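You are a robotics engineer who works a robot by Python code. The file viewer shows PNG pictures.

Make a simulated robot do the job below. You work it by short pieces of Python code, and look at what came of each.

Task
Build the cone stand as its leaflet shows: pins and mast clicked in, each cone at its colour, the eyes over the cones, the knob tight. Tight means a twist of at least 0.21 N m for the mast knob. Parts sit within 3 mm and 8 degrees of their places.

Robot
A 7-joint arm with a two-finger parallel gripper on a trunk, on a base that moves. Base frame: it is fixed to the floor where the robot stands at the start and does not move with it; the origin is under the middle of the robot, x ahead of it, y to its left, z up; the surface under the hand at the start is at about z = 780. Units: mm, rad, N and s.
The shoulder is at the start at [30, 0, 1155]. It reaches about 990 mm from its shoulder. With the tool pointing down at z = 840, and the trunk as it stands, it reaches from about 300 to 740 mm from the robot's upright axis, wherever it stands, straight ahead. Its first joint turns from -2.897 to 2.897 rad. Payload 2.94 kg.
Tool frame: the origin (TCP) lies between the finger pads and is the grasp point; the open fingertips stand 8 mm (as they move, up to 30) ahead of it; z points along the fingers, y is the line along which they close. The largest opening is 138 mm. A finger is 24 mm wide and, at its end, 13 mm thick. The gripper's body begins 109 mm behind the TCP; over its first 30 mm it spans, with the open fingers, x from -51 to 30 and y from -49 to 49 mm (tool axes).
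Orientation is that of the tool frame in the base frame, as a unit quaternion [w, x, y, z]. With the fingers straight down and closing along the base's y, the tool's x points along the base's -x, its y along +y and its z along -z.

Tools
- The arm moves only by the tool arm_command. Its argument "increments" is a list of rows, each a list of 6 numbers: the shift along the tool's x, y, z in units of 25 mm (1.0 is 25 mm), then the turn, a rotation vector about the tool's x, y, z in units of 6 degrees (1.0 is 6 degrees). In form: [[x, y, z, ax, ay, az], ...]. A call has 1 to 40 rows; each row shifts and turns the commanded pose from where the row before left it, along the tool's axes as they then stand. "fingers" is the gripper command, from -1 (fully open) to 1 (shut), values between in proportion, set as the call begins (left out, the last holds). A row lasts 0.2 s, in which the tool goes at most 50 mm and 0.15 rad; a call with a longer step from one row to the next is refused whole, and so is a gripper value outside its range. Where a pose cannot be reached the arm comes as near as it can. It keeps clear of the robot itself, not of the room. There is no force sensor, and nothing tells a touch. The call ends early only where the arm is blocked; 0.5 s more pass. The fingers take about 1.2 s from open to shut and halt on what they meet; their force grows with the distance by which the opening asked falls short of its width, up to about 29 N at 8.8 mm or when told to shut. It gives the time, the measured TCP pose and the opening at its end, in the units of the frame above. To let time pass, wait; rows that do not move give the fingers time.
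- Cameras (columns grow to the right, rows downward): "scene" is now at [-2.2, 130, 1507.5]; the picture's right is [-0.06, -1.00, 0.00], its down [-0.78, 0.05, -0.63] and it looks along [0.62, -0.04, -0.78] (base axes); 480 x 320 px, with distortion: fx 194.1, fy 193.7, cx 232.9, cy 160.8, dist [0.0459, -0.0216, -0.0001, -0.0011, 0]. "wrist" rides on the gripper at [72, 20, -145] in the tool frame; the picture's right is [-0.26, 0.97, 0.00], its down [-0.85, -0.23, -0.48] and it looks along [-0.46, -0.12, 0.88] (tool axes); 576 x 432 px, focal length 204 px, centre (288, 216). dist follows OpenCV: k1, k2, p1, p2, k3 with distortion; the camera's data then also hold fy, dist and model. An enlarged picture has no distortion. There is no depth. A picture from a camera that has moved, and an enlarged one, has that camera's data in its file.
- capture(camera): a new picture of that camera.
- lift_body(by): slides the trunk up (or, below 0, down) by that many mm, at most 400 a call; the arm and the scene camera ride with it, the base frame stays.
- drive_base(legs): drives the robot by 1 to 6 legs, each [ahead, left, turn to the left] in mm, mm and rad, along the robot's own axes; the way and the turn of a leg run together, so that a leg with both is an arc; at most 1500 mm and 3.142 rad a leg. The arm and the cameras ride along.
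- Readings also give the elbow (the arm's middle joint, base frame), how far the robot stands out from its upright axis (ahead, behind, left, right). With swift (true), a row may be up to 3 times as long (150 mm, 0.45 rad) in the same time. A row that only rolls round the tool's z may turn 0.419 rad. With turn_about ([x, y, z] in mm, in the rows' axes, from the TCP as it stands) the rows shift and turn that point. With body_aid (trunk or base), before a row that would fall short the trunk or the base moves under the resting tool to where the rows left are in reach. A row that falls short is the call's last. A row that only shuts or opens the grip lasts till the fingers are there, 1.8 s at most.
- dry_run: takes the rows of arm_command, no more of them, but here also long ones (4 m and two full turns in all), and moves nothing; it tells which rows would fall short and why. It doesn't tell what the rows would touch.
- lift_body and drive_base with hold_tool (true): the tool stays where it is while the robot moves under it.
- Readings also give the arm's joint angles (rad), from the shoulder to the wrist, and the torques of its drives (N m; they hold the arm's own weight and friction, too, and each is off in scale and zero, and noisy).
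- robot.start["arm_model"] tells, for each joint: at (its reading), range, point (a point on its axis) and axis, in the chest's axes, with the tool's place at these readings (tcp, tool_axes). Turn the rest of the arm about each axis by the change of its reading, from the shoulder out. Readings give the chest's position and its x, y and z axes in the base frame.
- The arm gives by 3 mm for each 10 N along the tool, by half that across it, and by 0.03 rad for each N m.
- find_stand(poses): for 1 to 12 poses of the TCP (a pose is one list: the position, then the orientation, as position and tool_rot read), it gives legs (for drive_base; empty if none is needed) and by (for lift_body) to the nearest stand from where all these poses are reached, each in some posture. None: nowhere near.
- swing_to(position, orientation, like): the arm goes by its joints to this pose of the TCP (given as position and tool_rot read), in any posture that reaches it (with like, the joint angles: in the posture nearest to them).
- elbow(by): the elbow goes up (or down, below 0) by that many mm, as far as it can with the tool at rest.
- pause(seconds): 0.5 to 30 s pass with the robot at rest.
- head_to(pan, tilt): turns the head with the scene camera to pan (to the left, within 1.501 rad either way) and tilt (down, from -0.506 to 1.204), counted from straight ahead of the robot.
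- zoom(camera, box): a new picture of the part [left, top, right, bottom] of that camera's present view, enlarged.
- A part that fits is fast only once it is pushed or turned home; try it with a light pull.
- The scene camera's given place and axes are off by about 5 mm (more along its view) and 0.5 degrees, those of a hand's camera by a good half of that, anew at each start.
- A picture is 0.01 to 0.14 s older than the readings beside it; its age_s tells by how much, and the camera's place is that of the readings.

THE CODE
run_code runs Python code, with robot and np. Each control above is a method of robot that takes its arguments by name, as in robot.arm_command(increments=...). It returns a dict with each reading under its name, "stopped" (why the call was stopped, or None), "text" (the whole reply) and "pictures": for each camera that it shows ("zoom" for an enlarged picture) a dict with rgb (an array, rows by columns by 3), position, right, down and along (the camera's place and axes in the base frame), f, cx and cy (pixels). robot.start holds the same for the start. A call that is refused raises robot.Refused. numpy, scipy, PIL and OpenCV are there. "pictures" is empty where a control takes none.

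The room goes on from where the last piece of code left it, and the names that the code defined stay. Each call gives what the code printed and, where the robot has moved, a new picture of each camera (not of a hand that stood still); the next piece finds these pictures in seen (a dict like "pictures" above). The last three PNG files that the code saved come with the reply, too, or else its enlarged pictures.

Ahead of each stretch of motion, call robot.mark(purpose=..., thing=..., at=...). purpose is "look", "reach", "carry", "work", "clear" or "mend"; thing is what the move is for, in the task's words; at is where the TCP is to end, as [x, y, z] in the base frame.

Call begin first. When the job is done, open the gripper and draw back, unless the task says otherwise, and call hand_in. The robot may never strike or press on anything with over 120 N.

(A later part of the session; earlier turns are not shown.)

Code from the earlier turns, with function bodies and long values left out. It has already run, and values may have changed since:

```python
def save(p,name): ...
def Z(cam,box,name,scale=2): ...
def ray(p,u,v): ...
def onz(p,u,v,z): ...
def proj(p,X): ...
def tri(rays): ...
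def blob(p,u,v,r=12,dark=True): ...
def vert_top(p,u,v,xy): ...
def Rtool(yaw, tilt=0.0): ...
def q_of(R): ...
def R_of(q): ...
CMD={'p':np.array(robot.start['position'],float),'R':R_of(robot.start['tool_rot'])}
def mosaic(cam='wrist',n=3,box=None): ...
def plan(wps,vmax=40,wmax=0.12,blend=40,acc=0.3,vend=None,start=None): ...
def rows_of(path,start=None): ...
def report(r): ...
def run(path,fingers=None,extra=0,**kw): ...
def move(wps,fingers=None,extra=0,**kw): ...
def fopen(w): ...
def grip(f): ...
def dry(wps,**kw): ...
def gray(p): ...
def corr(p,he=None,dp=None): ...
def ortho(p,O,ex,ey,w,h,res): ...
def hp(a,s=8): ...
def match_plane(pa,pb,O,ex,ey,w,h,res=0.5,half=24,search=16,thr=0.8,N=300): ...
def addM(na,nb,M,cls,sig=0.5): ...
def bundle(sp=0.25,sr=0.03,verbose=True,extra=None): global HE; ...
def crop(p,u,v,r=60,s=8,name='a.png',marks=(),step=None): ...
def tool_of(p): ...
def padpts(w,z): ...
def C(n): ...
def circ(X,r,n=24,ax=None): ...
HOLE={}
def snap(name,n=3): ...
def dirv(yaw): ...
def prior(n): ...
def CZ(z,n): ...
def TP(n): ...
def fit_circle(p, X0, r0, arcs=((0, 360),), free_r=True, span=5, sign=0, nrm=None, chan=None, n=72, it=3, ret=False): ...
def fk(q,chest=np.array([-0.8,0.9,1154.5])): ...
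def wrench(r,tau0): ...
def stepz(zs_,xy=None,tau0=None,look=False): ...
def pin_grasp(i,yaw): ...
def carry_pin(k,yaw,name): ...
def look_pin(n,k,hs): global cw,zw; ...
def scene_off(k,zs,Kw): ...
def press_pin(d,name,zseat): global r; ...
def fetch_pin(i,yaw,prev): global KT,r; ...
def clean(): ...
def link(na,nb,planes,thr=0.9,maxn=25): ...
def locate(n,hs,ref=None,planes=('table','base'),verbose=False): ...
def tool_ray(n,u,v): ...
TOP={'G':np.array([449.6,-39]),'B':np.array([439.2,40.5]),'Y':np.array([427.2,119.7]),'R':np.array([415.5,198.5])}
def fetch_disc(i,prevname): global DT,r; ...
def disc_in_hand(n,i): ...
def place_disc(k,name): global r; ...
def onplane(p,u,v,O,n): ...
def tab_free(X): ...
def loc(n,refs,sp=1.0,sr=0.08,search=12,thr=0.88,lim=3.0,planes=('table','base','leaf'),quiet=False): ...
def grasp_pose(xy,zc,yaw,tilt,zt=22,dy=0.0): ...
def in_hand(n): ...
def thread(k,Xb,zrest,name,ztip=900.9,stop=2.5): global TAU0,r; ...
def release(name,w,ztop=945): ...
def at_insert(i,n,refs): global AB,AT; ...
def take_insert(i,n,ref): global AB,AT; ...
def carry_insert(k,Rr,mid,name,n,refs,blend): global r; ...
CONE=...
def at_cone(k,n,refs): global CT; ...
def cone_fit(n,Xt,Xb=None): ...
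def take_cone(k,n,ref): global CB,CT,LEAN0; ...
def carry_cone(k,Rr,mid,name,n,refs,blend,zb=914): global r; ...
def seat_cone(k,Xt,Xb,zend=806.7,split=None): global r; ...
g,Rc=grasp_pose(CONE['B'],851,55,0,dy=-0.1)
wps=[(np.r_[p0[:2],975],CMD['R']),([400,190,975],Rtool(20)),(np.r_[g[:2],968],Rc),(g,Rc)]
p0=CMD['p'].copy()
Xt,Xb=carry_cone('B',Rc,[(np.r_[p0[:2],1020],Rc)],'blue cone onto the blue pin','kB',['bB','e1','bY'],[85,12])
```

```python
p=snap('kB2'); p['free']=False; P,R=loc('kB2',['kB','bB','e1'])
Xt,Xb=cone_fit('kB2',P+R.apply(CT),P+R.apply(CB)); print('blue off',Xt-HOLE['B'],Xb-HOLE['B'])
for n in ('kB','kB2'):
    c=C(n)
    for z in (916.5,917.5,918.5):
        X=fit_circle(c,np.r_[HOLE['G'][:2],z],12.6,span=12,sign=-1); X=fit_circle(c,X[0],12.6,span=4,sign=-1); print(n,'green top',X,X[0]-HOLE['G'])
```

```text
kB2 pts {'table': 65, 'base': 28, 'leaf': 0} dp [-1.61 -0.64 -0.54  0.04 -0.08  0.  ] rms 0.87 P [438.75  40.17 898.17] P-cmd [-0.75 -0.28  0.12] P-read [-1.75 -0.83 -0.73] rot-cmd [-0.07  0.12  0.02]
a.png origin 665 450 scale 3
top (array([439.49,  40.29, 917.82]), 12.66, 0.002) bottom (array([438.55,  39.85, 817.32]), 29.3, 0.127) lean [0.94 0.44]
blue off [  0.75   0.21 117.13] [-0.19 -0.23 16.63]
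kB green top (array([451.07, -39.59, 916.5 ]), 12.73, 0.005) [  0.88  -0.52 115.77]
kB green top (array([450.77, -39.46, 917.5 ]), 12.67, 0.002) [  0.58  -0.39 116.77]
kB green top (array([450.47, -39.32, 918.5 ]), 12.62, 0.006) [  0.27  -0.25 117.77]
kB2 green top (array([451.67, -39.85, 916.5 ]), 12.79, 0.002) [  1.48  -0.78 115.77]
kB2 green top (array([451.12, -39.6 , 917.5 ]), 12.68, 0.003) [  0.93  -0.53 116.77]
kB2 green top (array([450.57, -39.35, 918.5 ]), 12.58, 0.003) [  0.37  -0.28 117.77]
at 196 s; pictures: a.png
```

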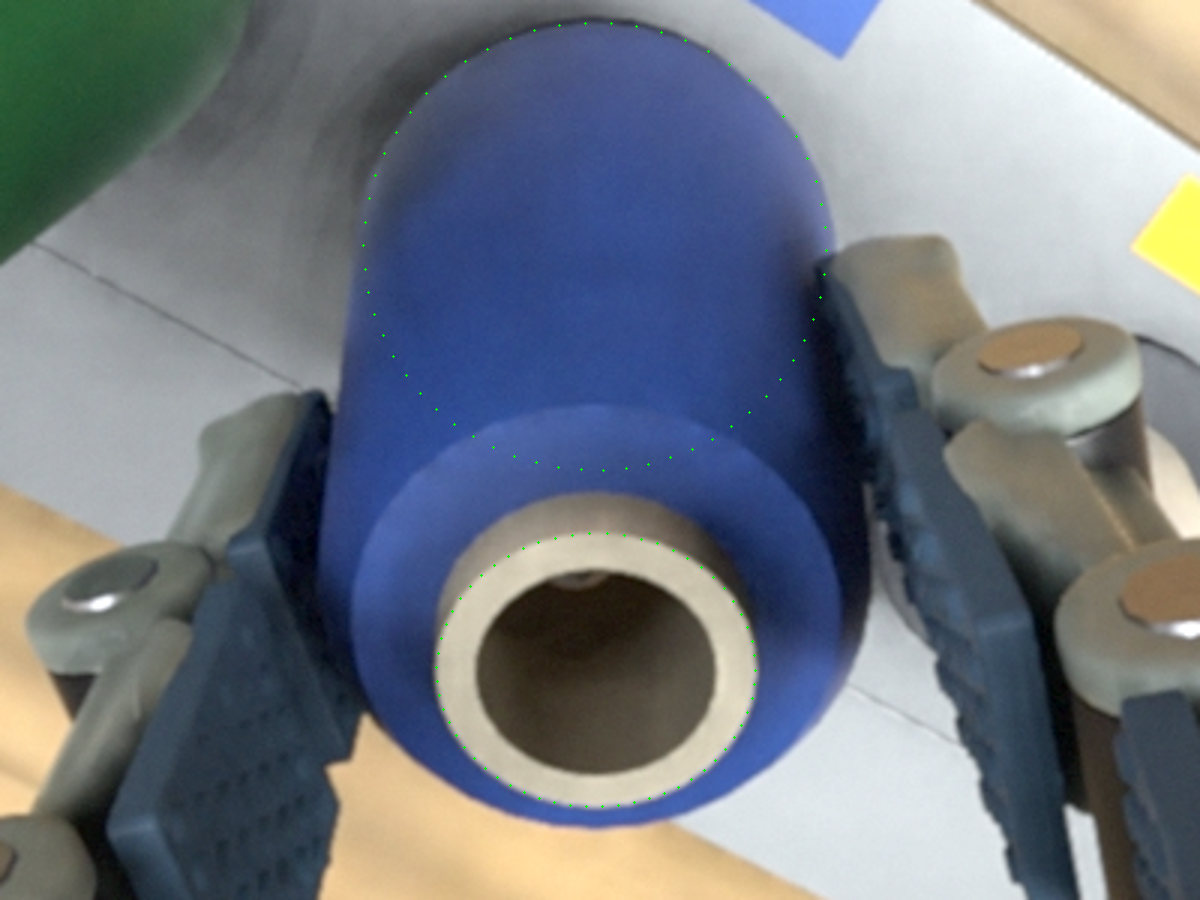

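```python
p0=release('blue cone',64,965)
g,Rc=grasp_pose(CONE['Y']+[0.3,0.3,0],851.5,55,0,dy=-0.1); print(g)
wps=[(np.r_[p0[:2],972],CMD['R']),(np.r_[g[:2],972],Rc),(g,Rc)]
robot.mark(purpose='reach',thing='yellow cone',at=list(g))
r=move(wps,blend=[22,40],fingers=fopen(67))
at_cone('Y','cY',['kB','h1','s2','bY'])
```

```text
t 196.5 pos [439.5, 40.4, 897.0] err [ 0.   -0.06 -1.04] rot err [-0.    0.    0.03] grip 64.4 stopped None q [0.363, 0.426, 0.401, 2.318, -0.377, 0.456, -0.511] chest z 1155.8
[590.92 189.56 873.5 ]
t 199.6 pos [590.7, 190.1, 874.4] err [-0.22  0.54  0.9 ] rot err [-0.    0.    0.03] grip 67.2 stopped None q [0.028, 0.812, 0.389, 1.663, -0.415, 0.75, -0.298] chest z 1155.8
cY pts {'table': 32, 'base': 3, 'leaf': 100} dp [-0.48 -0.65 -0.91  0.01  0.06 -0.05] rms 0.52 P [590.28 188.82 873.09] P-cmd [-0.63 -0.73 -0.41] P-read [-0.42 -1.28 -1.31] rot-cmd [-0.06  0.12  0.02]
(array([590.92, 189.78, 891.5 ]), 12.67, 0.003) in tool [ -1.11   0.05 -18.41]
a.png origin 665 470 scale 3
at 200 s; pictures: scene, wrist, b.png, a.png
```

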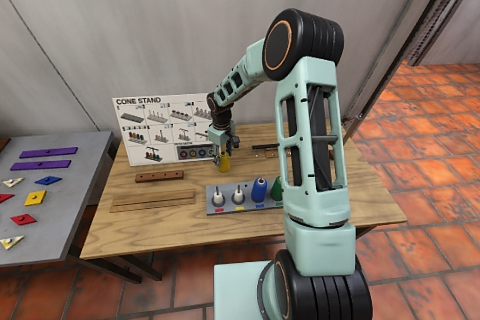

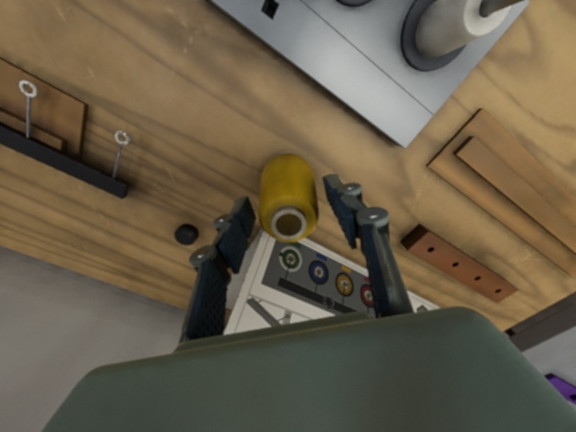

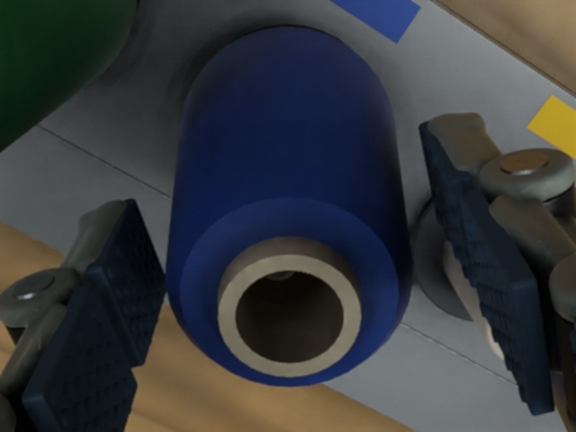

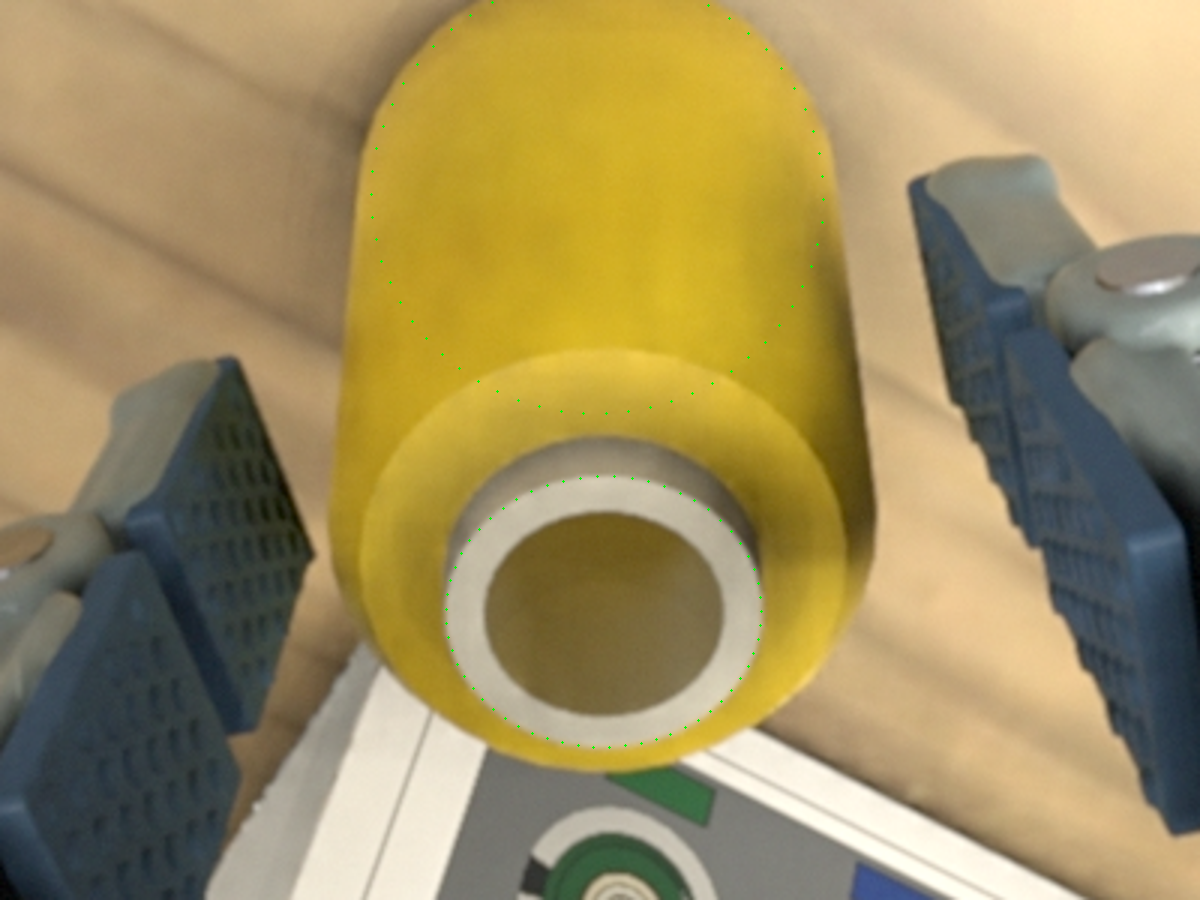

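```python
take_cone('Y','cYc','cY')
p0=CMD['p'].copy()
Xt,Xb=carry_cone('Y',Rc,[(np.r_[p0[:2],1020],Rc)],'yellow cone onto the yellow pin','kY',['kB','bY','bR'],[80,12])
```

```text
t 200.3 pos [590.7, 190.1, 874.6] err [-0.22  0.54  1.1 ] rot err [-0.    0.    0.03] grip 52.3 stopped None q [0.03, 0.81, 0.389, 1.663, -0.415, 0.75, -0.3] chest z 1155.8
cYc pts {'table': 25, 'base': 24, 'leaf': 25} dp [-0.51 -0.72 -1.    0.    0.03 -0.05] rms 0.38 P [590.17 188.83 873.42] P-cmd [-0.74 -0.72 -0.08] P-read [-0.53 -1.27 -1.18] rot-cmd [-0.03  0.1   0.02]
a.png origin 665 450 scale 3
top (array([591.08, 189.67, 891.5 ]), 12.67, 0.006) bottom (array([590.6 , 189.09, 791.  ]), 29.3, 0.055) lean [0.48 0.58]
[ -1.18  -0.24 -18.08] [-0.57 -0.3  82.42]
t 203.3 pos [425.7, 119.0, 1006.4] err [-0.72  0.61 -0.22] rot err [-0.05  0.1   0.18] grip 52.3 stopped None q [0.3, 0.161, 0.56, 2.239, -0.124, 0.771, -0.515] chest z 1155.8
kY pts {'table': 71, 'base': 33, 'leaf': 75} dp [-0.44 -0.57 -0.46  0.05 -0.12 -0.05] rms 0.43 P [ 425.57  118.05 1005.85] P-cmd [-0.85 -0.35 -0.77] P-read [-0.13 -0.95 -0.55] rot-cmd [-0.06  0.09  0.05]
a.png origin 665 450 scale 3
top (array([ 426.95,  119.09, 1023.93]), 12.69, 0.005) bottom (array([426.42, 118.33, 923.43]), 29.3, 0.115) lean [0.53 0.77]
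at 203 s; pictures: scene, wrist, a.png
```

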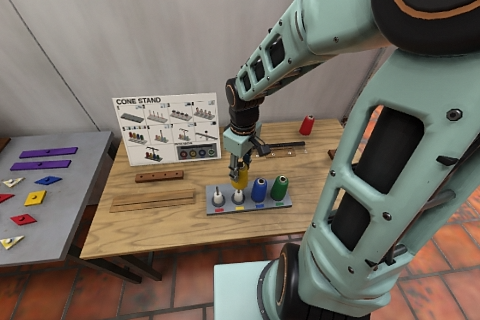

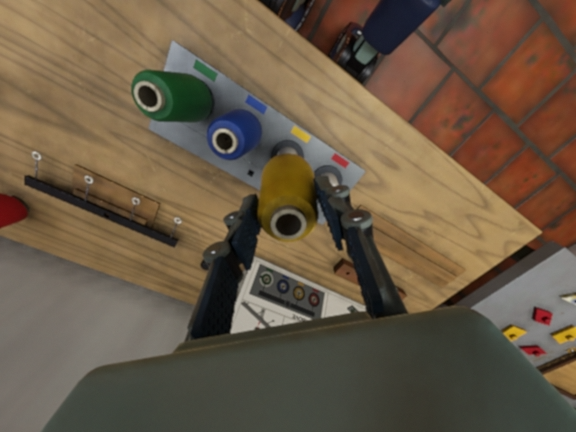

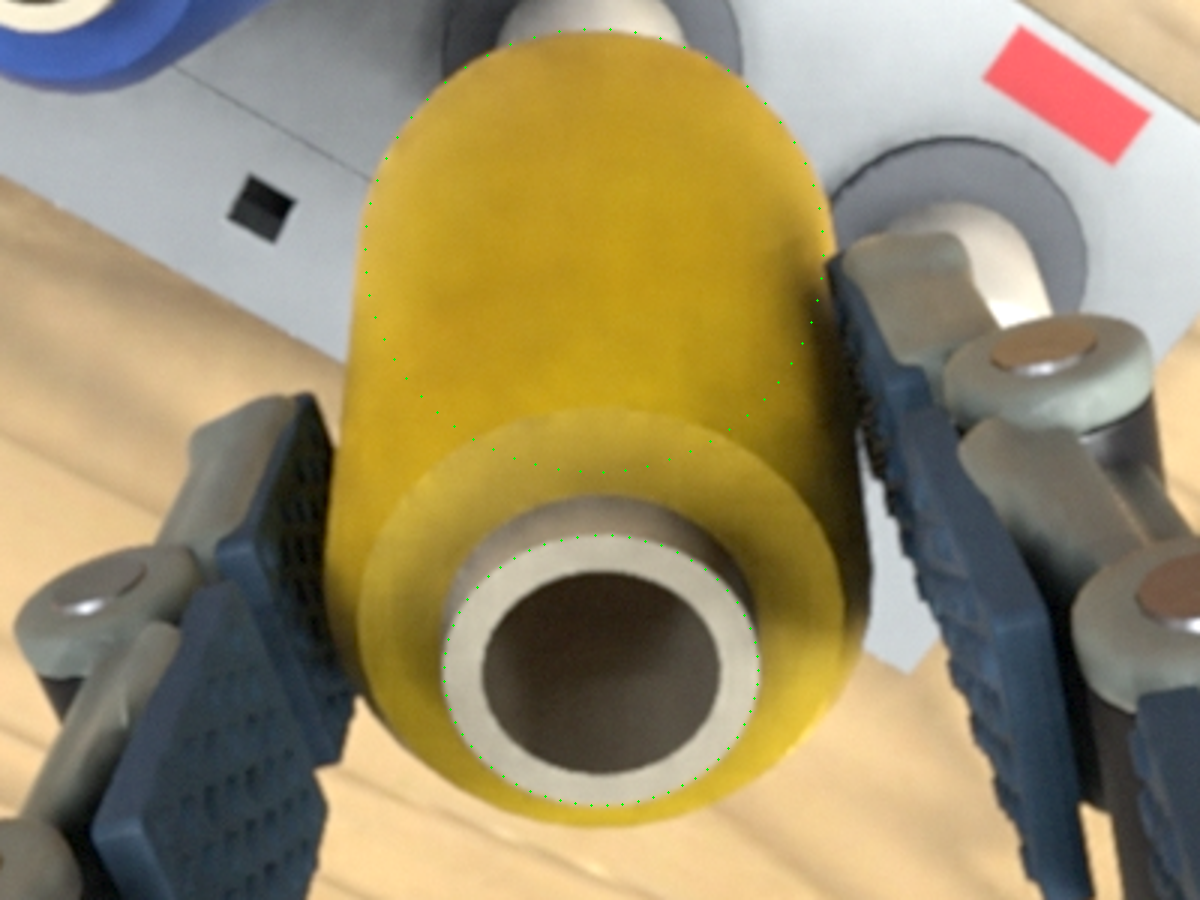

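```python
xy,z1=seat_cone('Y',Xt,Xb,zend=806.2)
zw=Z('wrist',[216,126,360,234+24],'a.png'); zs=Z('scene',[215,165,290,215],'b.png')
p0=CMD['p'].copy()
gR,RR=grasp_pose(CONE['R'],851,-17,25,dy=-0.1); print(gR)
wpsR=[(np.r_[p0[:2],975],CMD['R']),([600,20,985],Rtool(15,12)),(gR+[-30,9,90],RR),(gR,RR)]
dry(wpsR,blend=[22,90,30])
tR,Rp=grasp_pose(HOLE['R'],851+26,-40,25); print(tR)
for st,wps in [((gR,RR),[(gR+[-10,3,60],RR),([680,-100,1025],Rtool(-25,25)),(tR+[0,0,125],Rp),(tR,Rp)])]:
    path=plan(wpsR,blend=[22,90,30],vmax=150,wmax=0.4)+plan(wps,start=st,blend=[30,80,15],vmax=100); rows=rows_of(path); print(len(rows),robot.dry_run(increments=rows)['text'])
```

```text
t 205.5 pos [427.3, 117.9, 898.9] err [-0.07 -1.27 -0.69] rot err [-0.    0.   -0.08] grip 52.3 stopped None q [0.147, 0.429, 0.41, 2.304, -0.379, 0.468, -0.288] chest z 1155.9
[ 844.44 -233.39  870.94]
22 rows: every row is in reach
[408.73 204.38 896.94]
21 every row is in reach
at 205 s; pictures: scene, wrist, a.png, b.png
```

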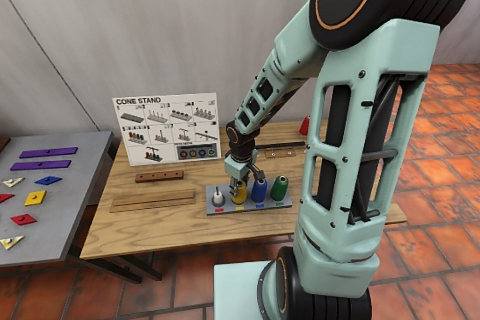

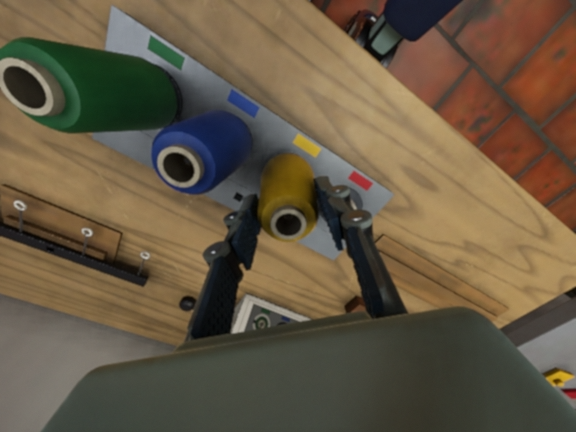

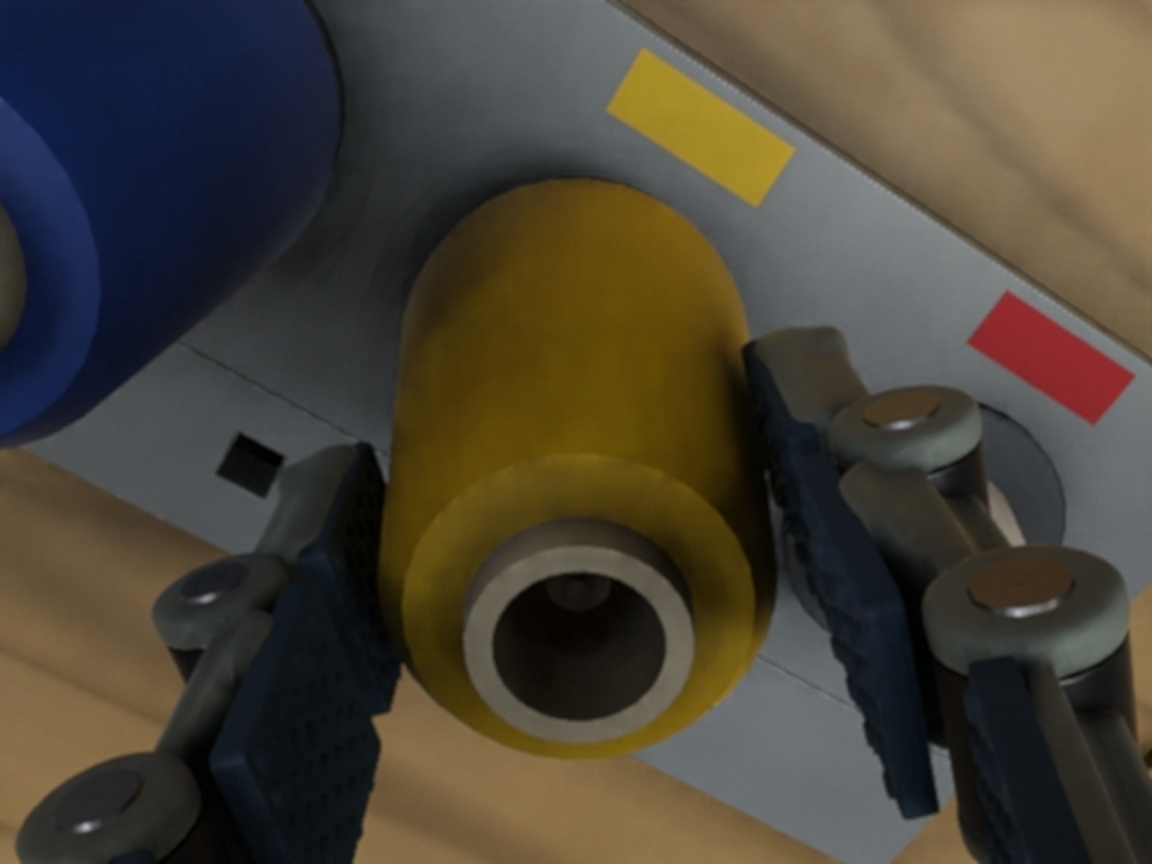

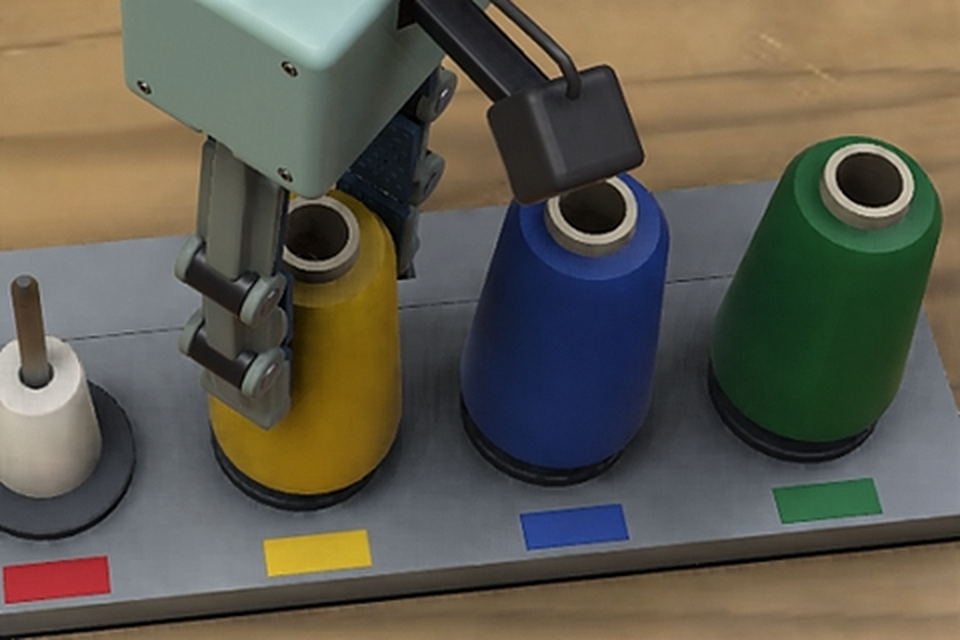

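```python
p0=release('yellow cone',64,965)
robot.mark(purpose='reach',thing='red cone',at=[float(x) for x in gR])
r=move(wpsR,blend=[22,90,30],fingers=fopen(67))
at_cone('R','cR',['a3g','a2g','bB','start'])
```

```text
t 206.0 pos [427.4, 117.9, 898.8] err [ 0.03 -1.27 -0.79] rot err [-0.1  -0.05  0.13] grip 64.4 stopped None q [0.147, 0.429, 0.412, 2.304, -0.377, 0.469, -0.288] chest z 1155.8
t 210.8 pos [844.4, -235.3, 870.4] err [-0.04 -1.91 -0.54] rot err [ 0.05  0.24 -0.08] grip 67.3 stopped None q [0.45, 1.208, 0.086, 0.855, -0.11, 0.649, 0.038] chest z 1156.0
cR pts {'table': 12, 'base': 0, 'leaf': 0} dp [-0.1  -1.13 -0.64 -0.02 -0.01 -0.01] rms 0.65 P [ 844.2  -235.75  869.75] P-cmd [-0.24 -2.37 -1.19] P-read [-0.2  -0.45 -0.65] rot-cmd [ 0.03  0.3  -0.18]
(array([ 850.01, -233.25,  891.5 ]), 12.71, 0.06) in tool [-13.46   4.08 -17.75]
a.png origin 665 470 scale 3
at 211 s; pictures: scene, wrist, b.png, a.png
```

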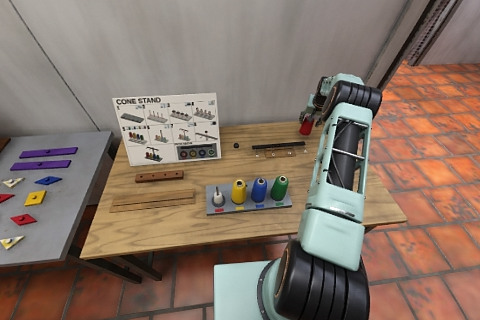

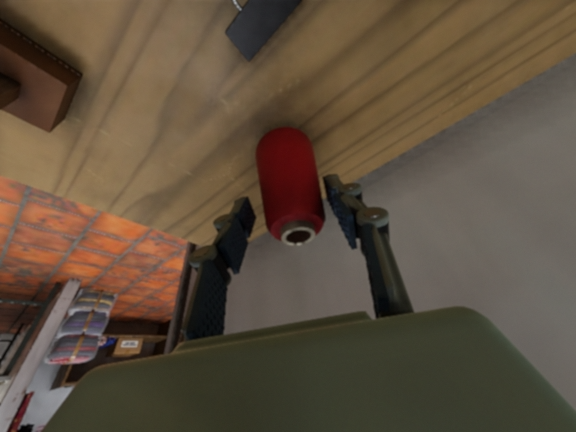

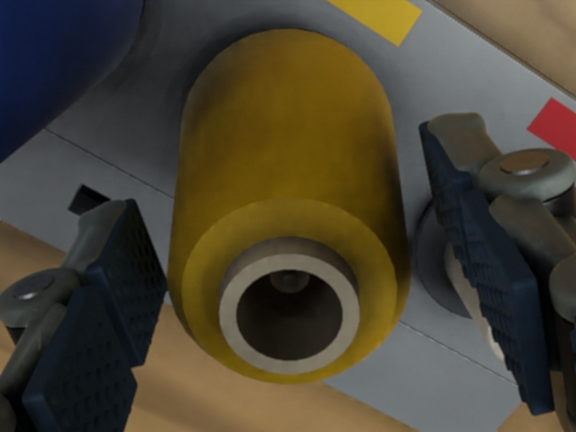

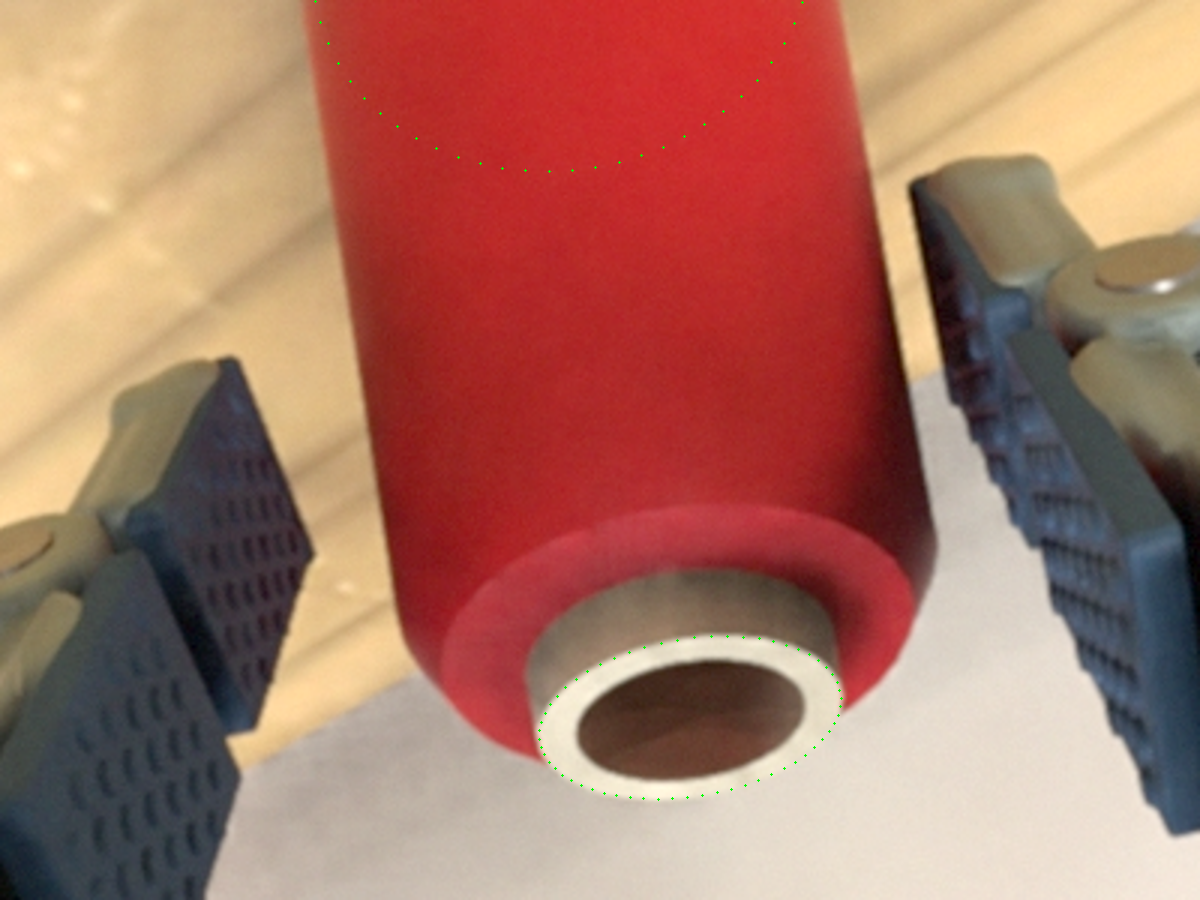

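```python
Xt,Xb=cone_fit('cR',CONE['R'])
P,R=TP('cR'); print(R.inv().apply(Xt-P), R.inv().apply(Xb-P))
c=C('cR'); crop(c,865,560,260,2,'a.png',[proj(c,circ(Xt,12.6,60)),proj(c,circ(Xb,29.3,60))])
```

```text
a.png origin 665 450 scale 3
top (array([ 850.  , -233.26,  891.5 ]), 12.72, 0.058) bottom (array([ 848.45, -232.61,  791.  ]), 29.3, 0.04) lean [ 1.55 -0.64]
[-13.46   4.08 -17.75] [30.07  4.34 72.85]
a.png origin 605 365 scale 2
at 211 s; pictures: a.png
```

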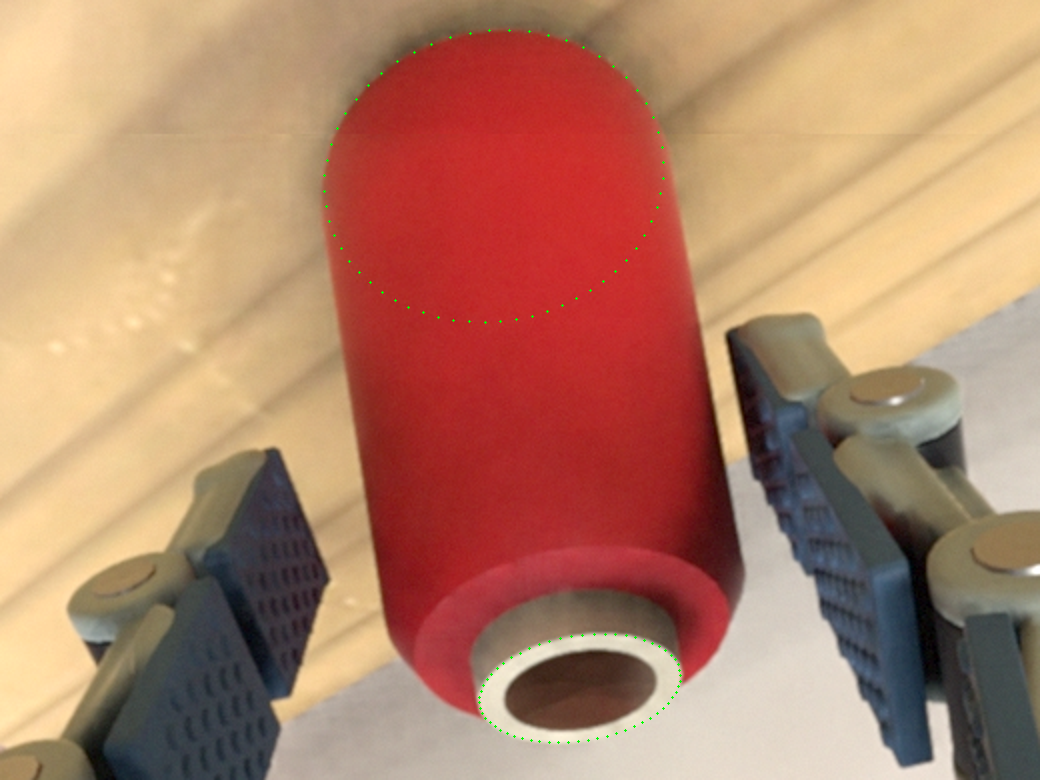

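```python
CONE['R']=np.array([848.6,-232.7,892.3])
tg=CMD['p']+CMD['R'].apply([4.0,4.2,0])
robot.mark(purpose='reach',thing='red cone',at=[float(x) for x in tg])
r=run([(CMD['p']*0.4+tg*0.6,CMD['R']),(tg,CMD['R'])])
take_cone('R','cRc','cR')
```

```text
t 211.6 pos [841.4, -229.0, 868.5] err [-0.8  -0.69 -0.75] rot err [ 0.05  0.24 -0.08] grip 67.3 stopped None q [0.442, 1.194, 0.08, 0.887, -0.11, 0.632, 0.049] chest z 1156.0
t 212.3 pos [841.2, -229.1, 868.4] err [-1.   -0.79 -0.85] rot err [-0.06  0.25 -0.1 ] grip 51.7 stopped None q [0.44, 1.194, 0.08, 0.887, -0.112, 0.632, 0.049] chest z 1156.0
cRc pts {'table': 25, 'base': 0, 'leaf': 0} dp [ 1.   -0.78  0.37 -0.07 -0.01 -0.05] rms 0.86 P [ 842.15 -229.8   868.99] P-cmd [-0.05 -1.49 -0.26] P-read [ 0.95 -0.7   0.59] rot-cmd [-0.06  0.29 -0.2 ]
a.png origin 665 450 scale 3
top (array([ 848.93, -232.42,  892.3 ]), 12.6, 0.061) bottom (array([ 848.09, -232.23,  791.8 ]), 29.3, 0.038) lean [ 0.84 -0.19]
[-16.33  -0.55 -18.14] [26.5  -0.38 72.78]
at 212 s; pictures: scene, wrist, a.png
```

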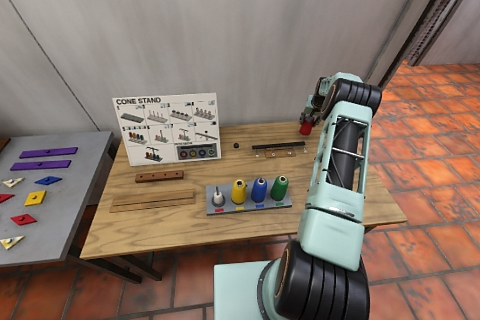

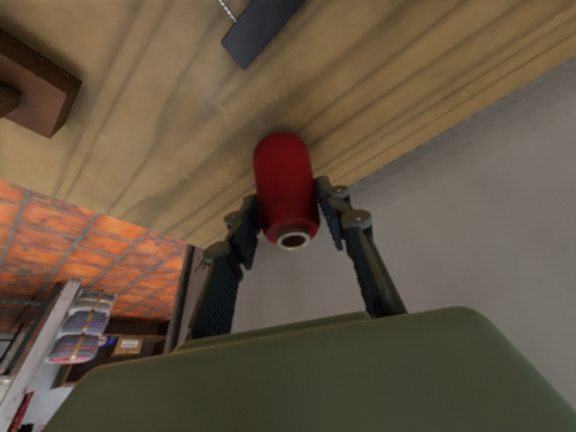

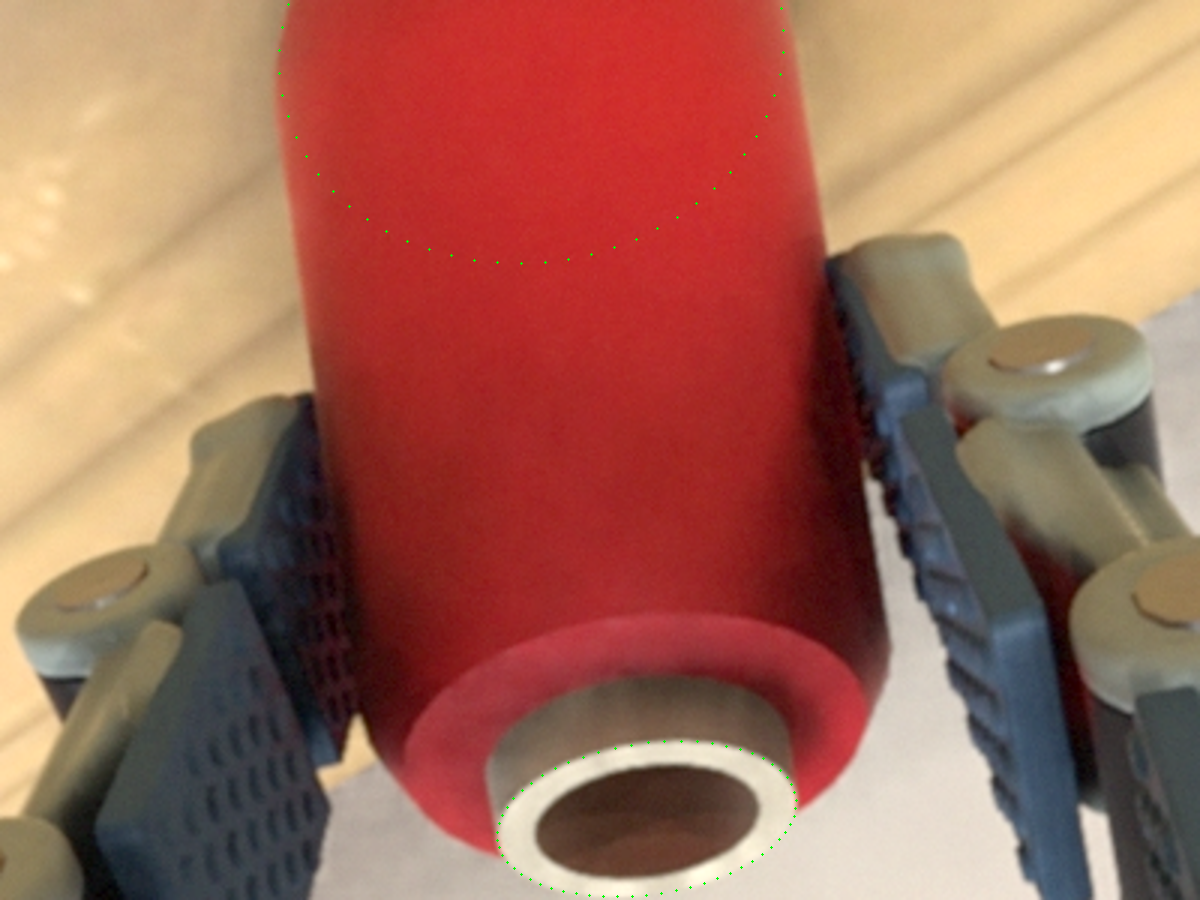

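```python
Rp=Rtool(-40,25); p0=CMD['p'].copy()
mid=[(p0+[-8,3,70],RR),([680,-60,1028],Rtool(-25,25))]
tg=np.r_[HOLE['R'][:2],914+110.7]-Rp.apply(CT); print(tg)
dry(mid+[(tg+[0,0,18],Rp),(tg,Rp)],blend=[40,120,10])
```

```text
[ 410.74  203.41 1001.36]
21 rows: every row is in reach
at 212 s; pictures: scene, wrist
```

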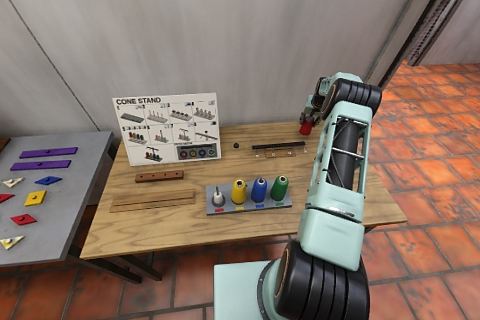

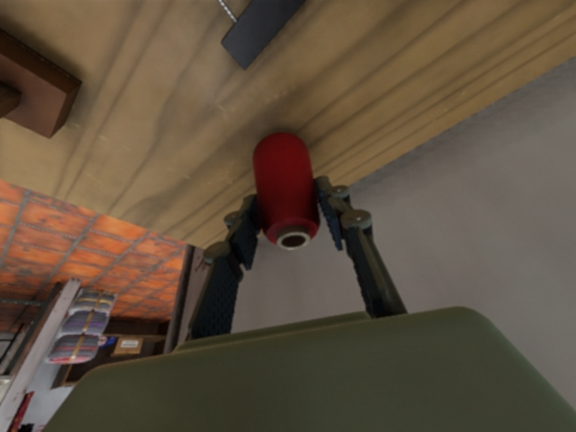

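```python
mid=[(p0+[-8,3,80],RR),([590,100,1032],Rtool(-30,25))]
Xt,Xb=carry_cone('R',Rp,mid,'red cone','kR',['eR','bR','kY','s2'],[45,120,10])
c=C('kR'); crop(c,865,520,330,2,'b.png',[proj(c,circ(HOLE['R'],29.3,60)),proj(c,np.r_[TOP['R'],895])])
```

```text
t 217.1 pos [409.8, 203.8, 1000.7] err [-0.94  0.39 -0.66] rot err [ 0.04 -0.22  0.01] grip 51.7 stopped None q [-1.052, 0.223, -0.305, 2.258, -0.565, 0.744, 1.991] chest z 1155.8
kR pts {'table': 8, 'base': 23, 'leaf': 95} dp [ 0.65  0.49 -0.54 -0.08 -0.06 -0.08] rms 0.5 P [ 410.79  204.25 1000.32] P-cmd [ 0.05  0.84 -1.04] P-read [ 0.99  0.45 -0.38] rot-cmd [ 0.11 -0.15  0.01]
a.png origin 665 450 scale 3
top (array([ 416.11,  199.05, 1023.67]), 12.71, 0.067) bottom (array([415.86, 199.53, 923.16]), 29.3, 0.041) lean [ 0.25 -0.48]
b.png origin 535 272 scale 2
at 217 s; pictures: scene, wrist, a.png, b.png
```

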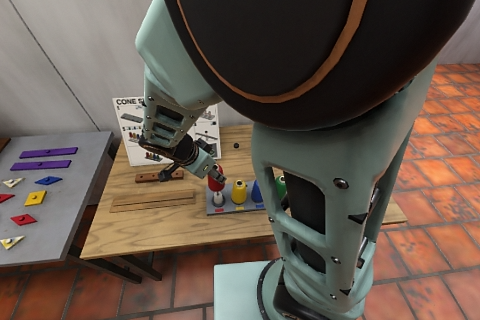

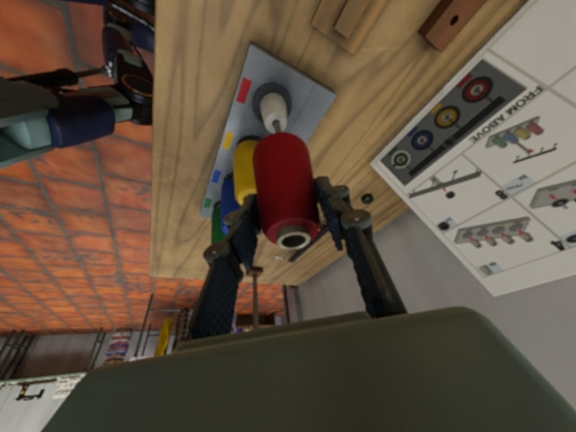

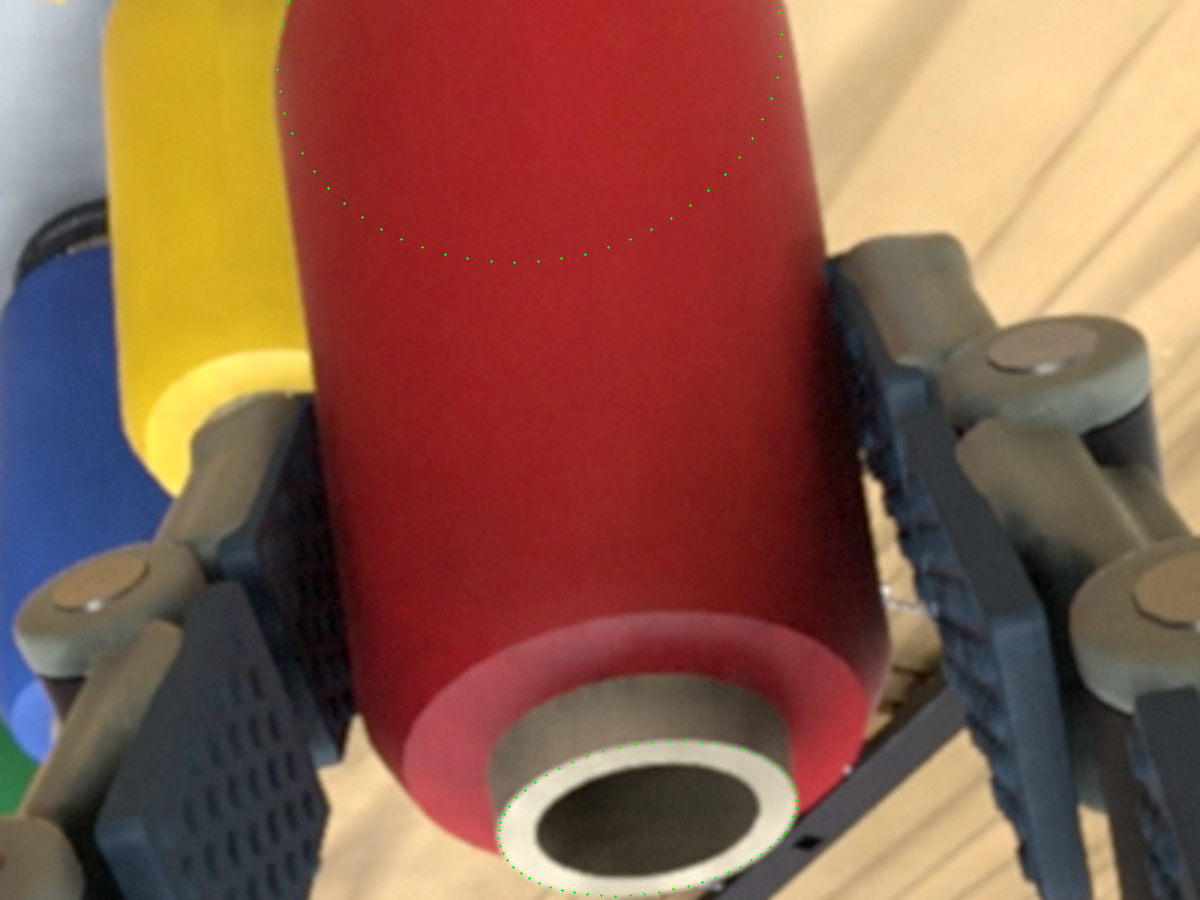

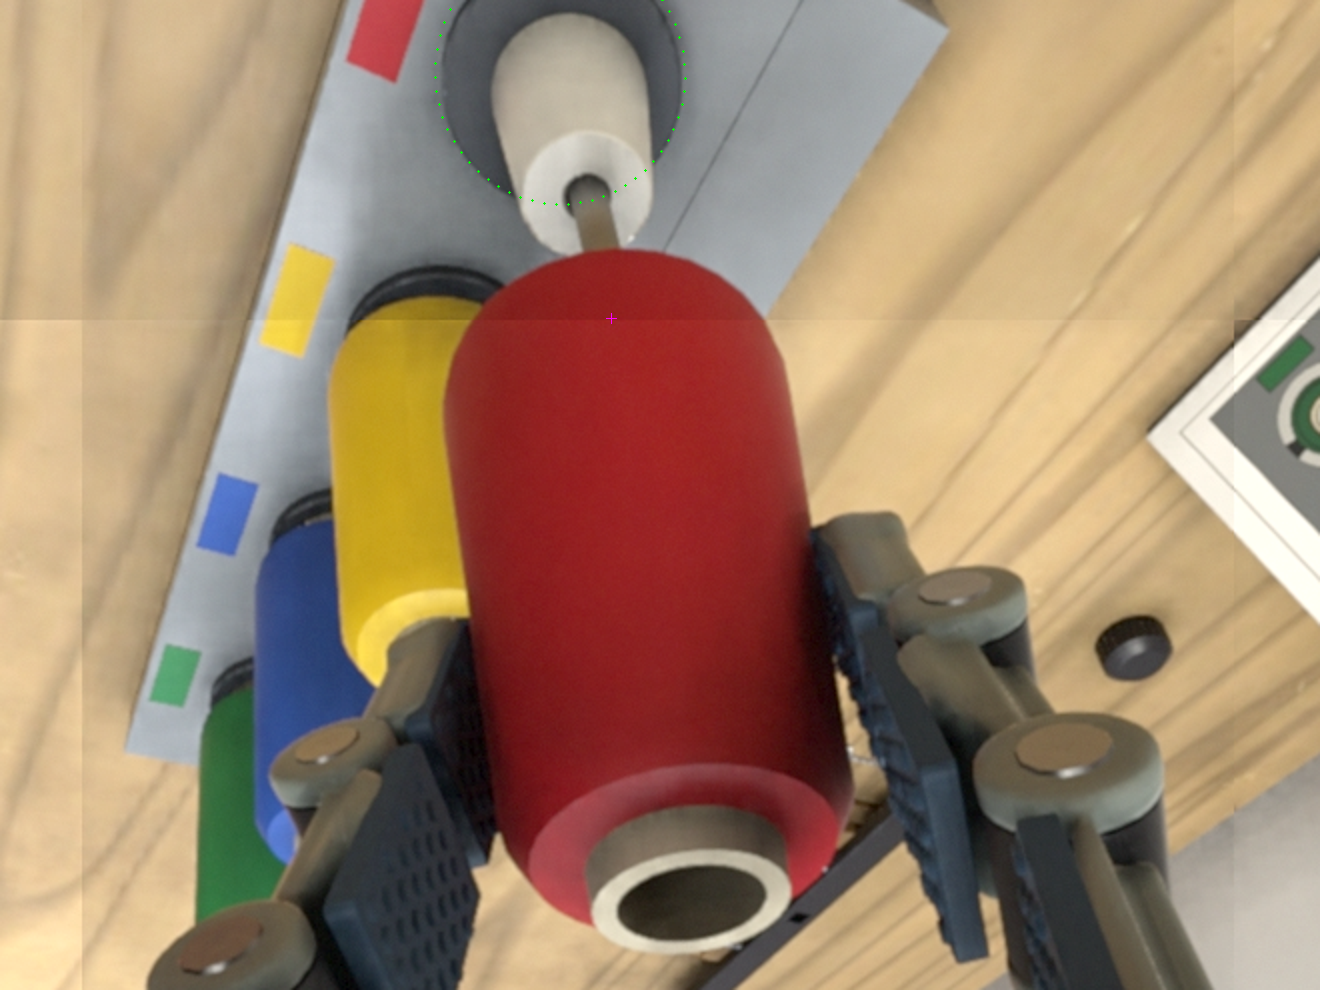

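```python
xy,z1=seat_cone('R',Xt,Xb,zend=806.2)
p=snap('kR2'); p['free']=False; P,R=loc('kR2',['kR','eR','bR']); Xt2,Xb2=cone_fit('kR2',P+R.apply(CT),P+R.apply(CB))
print(Xt2-HOLE['R'],Xb2-HOLE['R'])
c=C('kR2'); crop(c,865,560,260,2,'b.png',[proj(c,circ(Xt2,12.6,60)),proj(c,circ(Xb2,29.3,60))])
```

```text
t 219.1 pos [412.4, 201.9, 895.4] err [ 1.13 -0.83  0.8 ] rot err [ 0.19 -0.15  0.03] grip 51.7 stopped None q [-1.084, 0.517, -0.354, 2.297, -0.667, 0.44, 2.192] chest z 1155.9
kR2 pts {'table': 17, 'base': 18, 'leaf': 71} dp [ 0.21  0.   -0.15  0.03 -0.01 -0.  ] rms 0.61 P [412.28 201.81 895.14] P-cmd [ 1.01 -0.92  0.54] P-read [-0.12 -0.09 -0.26] rot-cmd [ 0.1  -0.18  0.04]
a.png origin 665 450 scale 3
top (array([417.37, 197.2 , 918.48]), 12.6, 0.064) bottom (array([417.1 , 197.8 , 817.98]), 29.3, 0.042) lean [ 0.27 -0.6 ]
[  1.52  -1.2  117.91] [ 1.25 -0.6  17.41]
b.png origin 605 365 scale 2
at 219 s; pictures: scene, wrist, a.png, b.png
```

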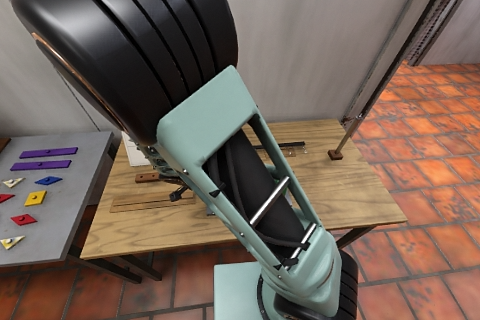

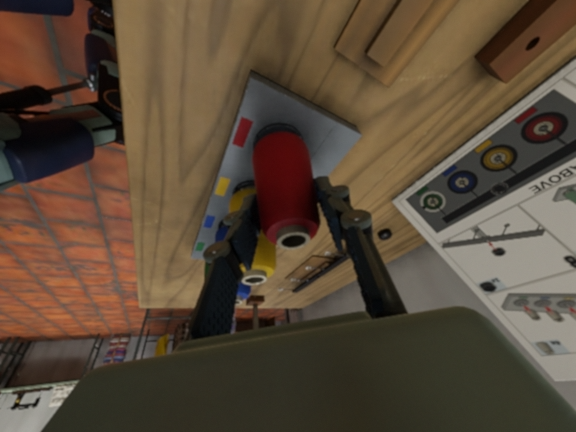

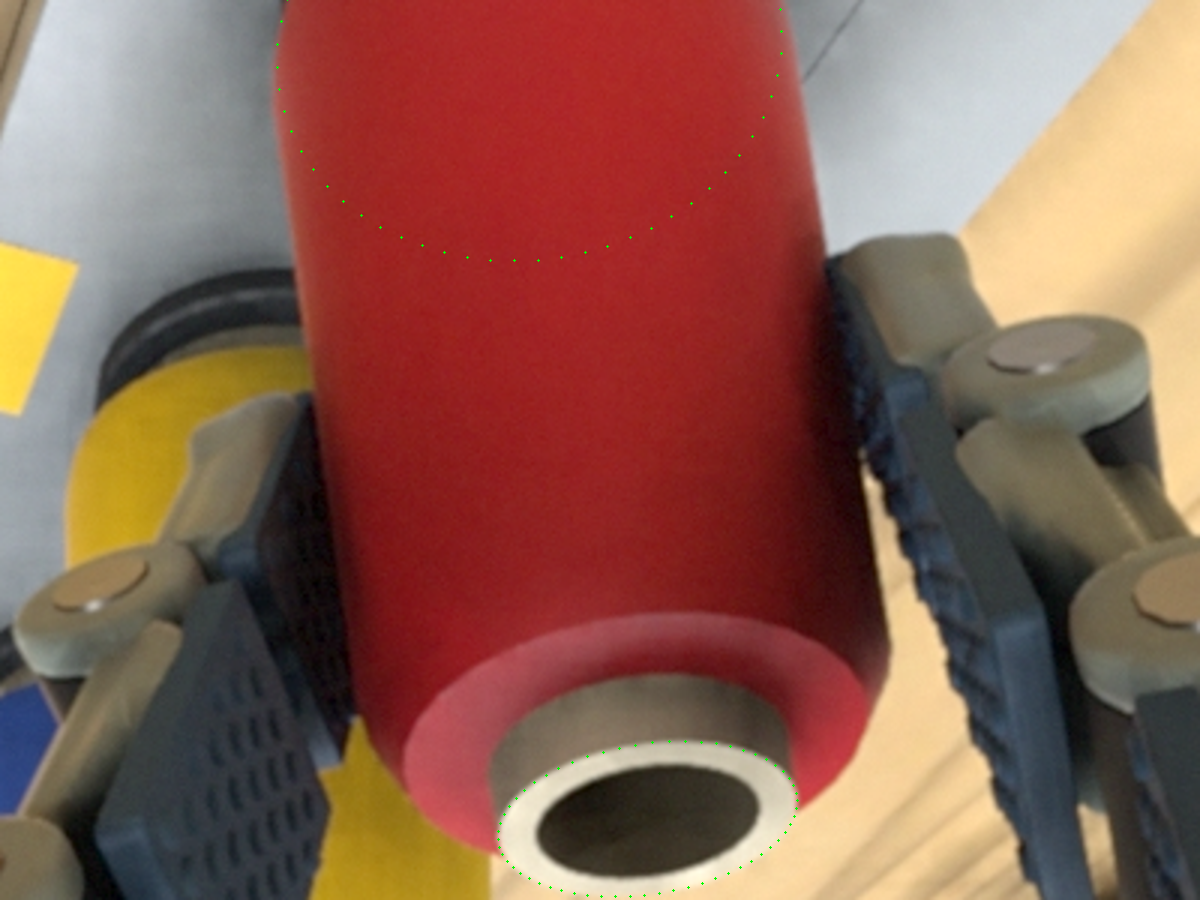

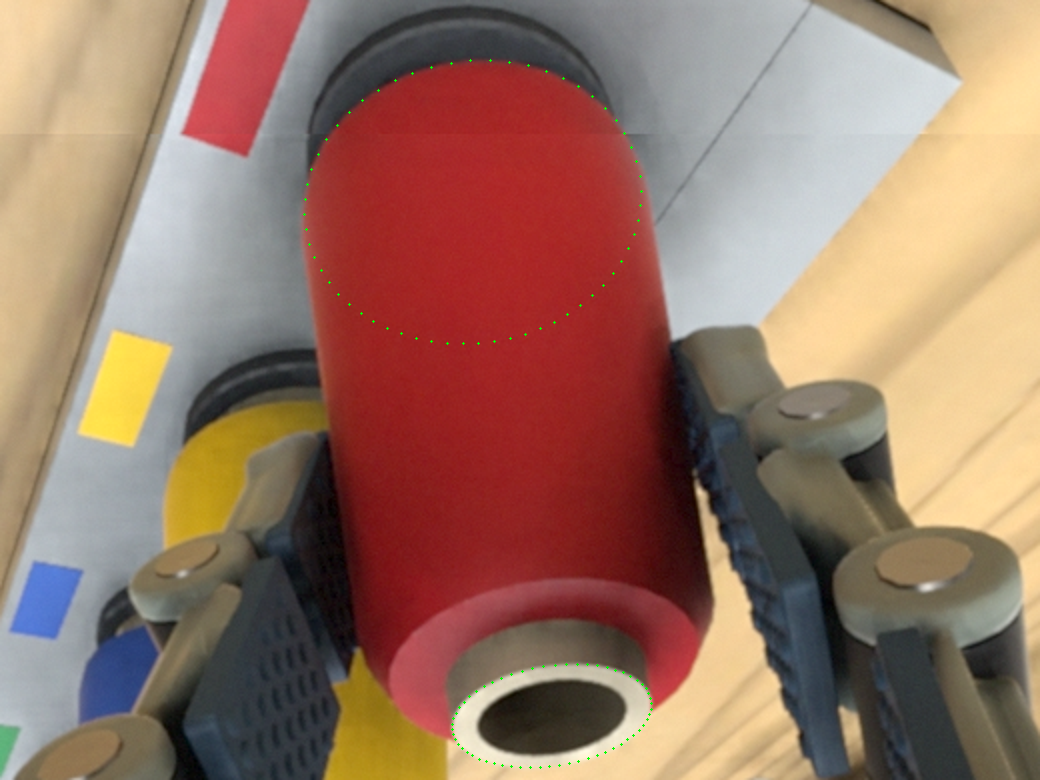

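```python
zs1=Z('scene',[310,95,390,170],'a.png',2)
zs2=Z('scene',[330,100,380,137],'b.png',2)
zs3=Z('wrist',[380,40,576,330],'c.png',2)
print(zs1['position'],zs1['f'],zs1['rgb'].shape)
```

```text
[  49.3  131.8 1508.6] 834.5 (320, 480, 3)
at 219 s; pictures: a.png, b.png, c.png
```

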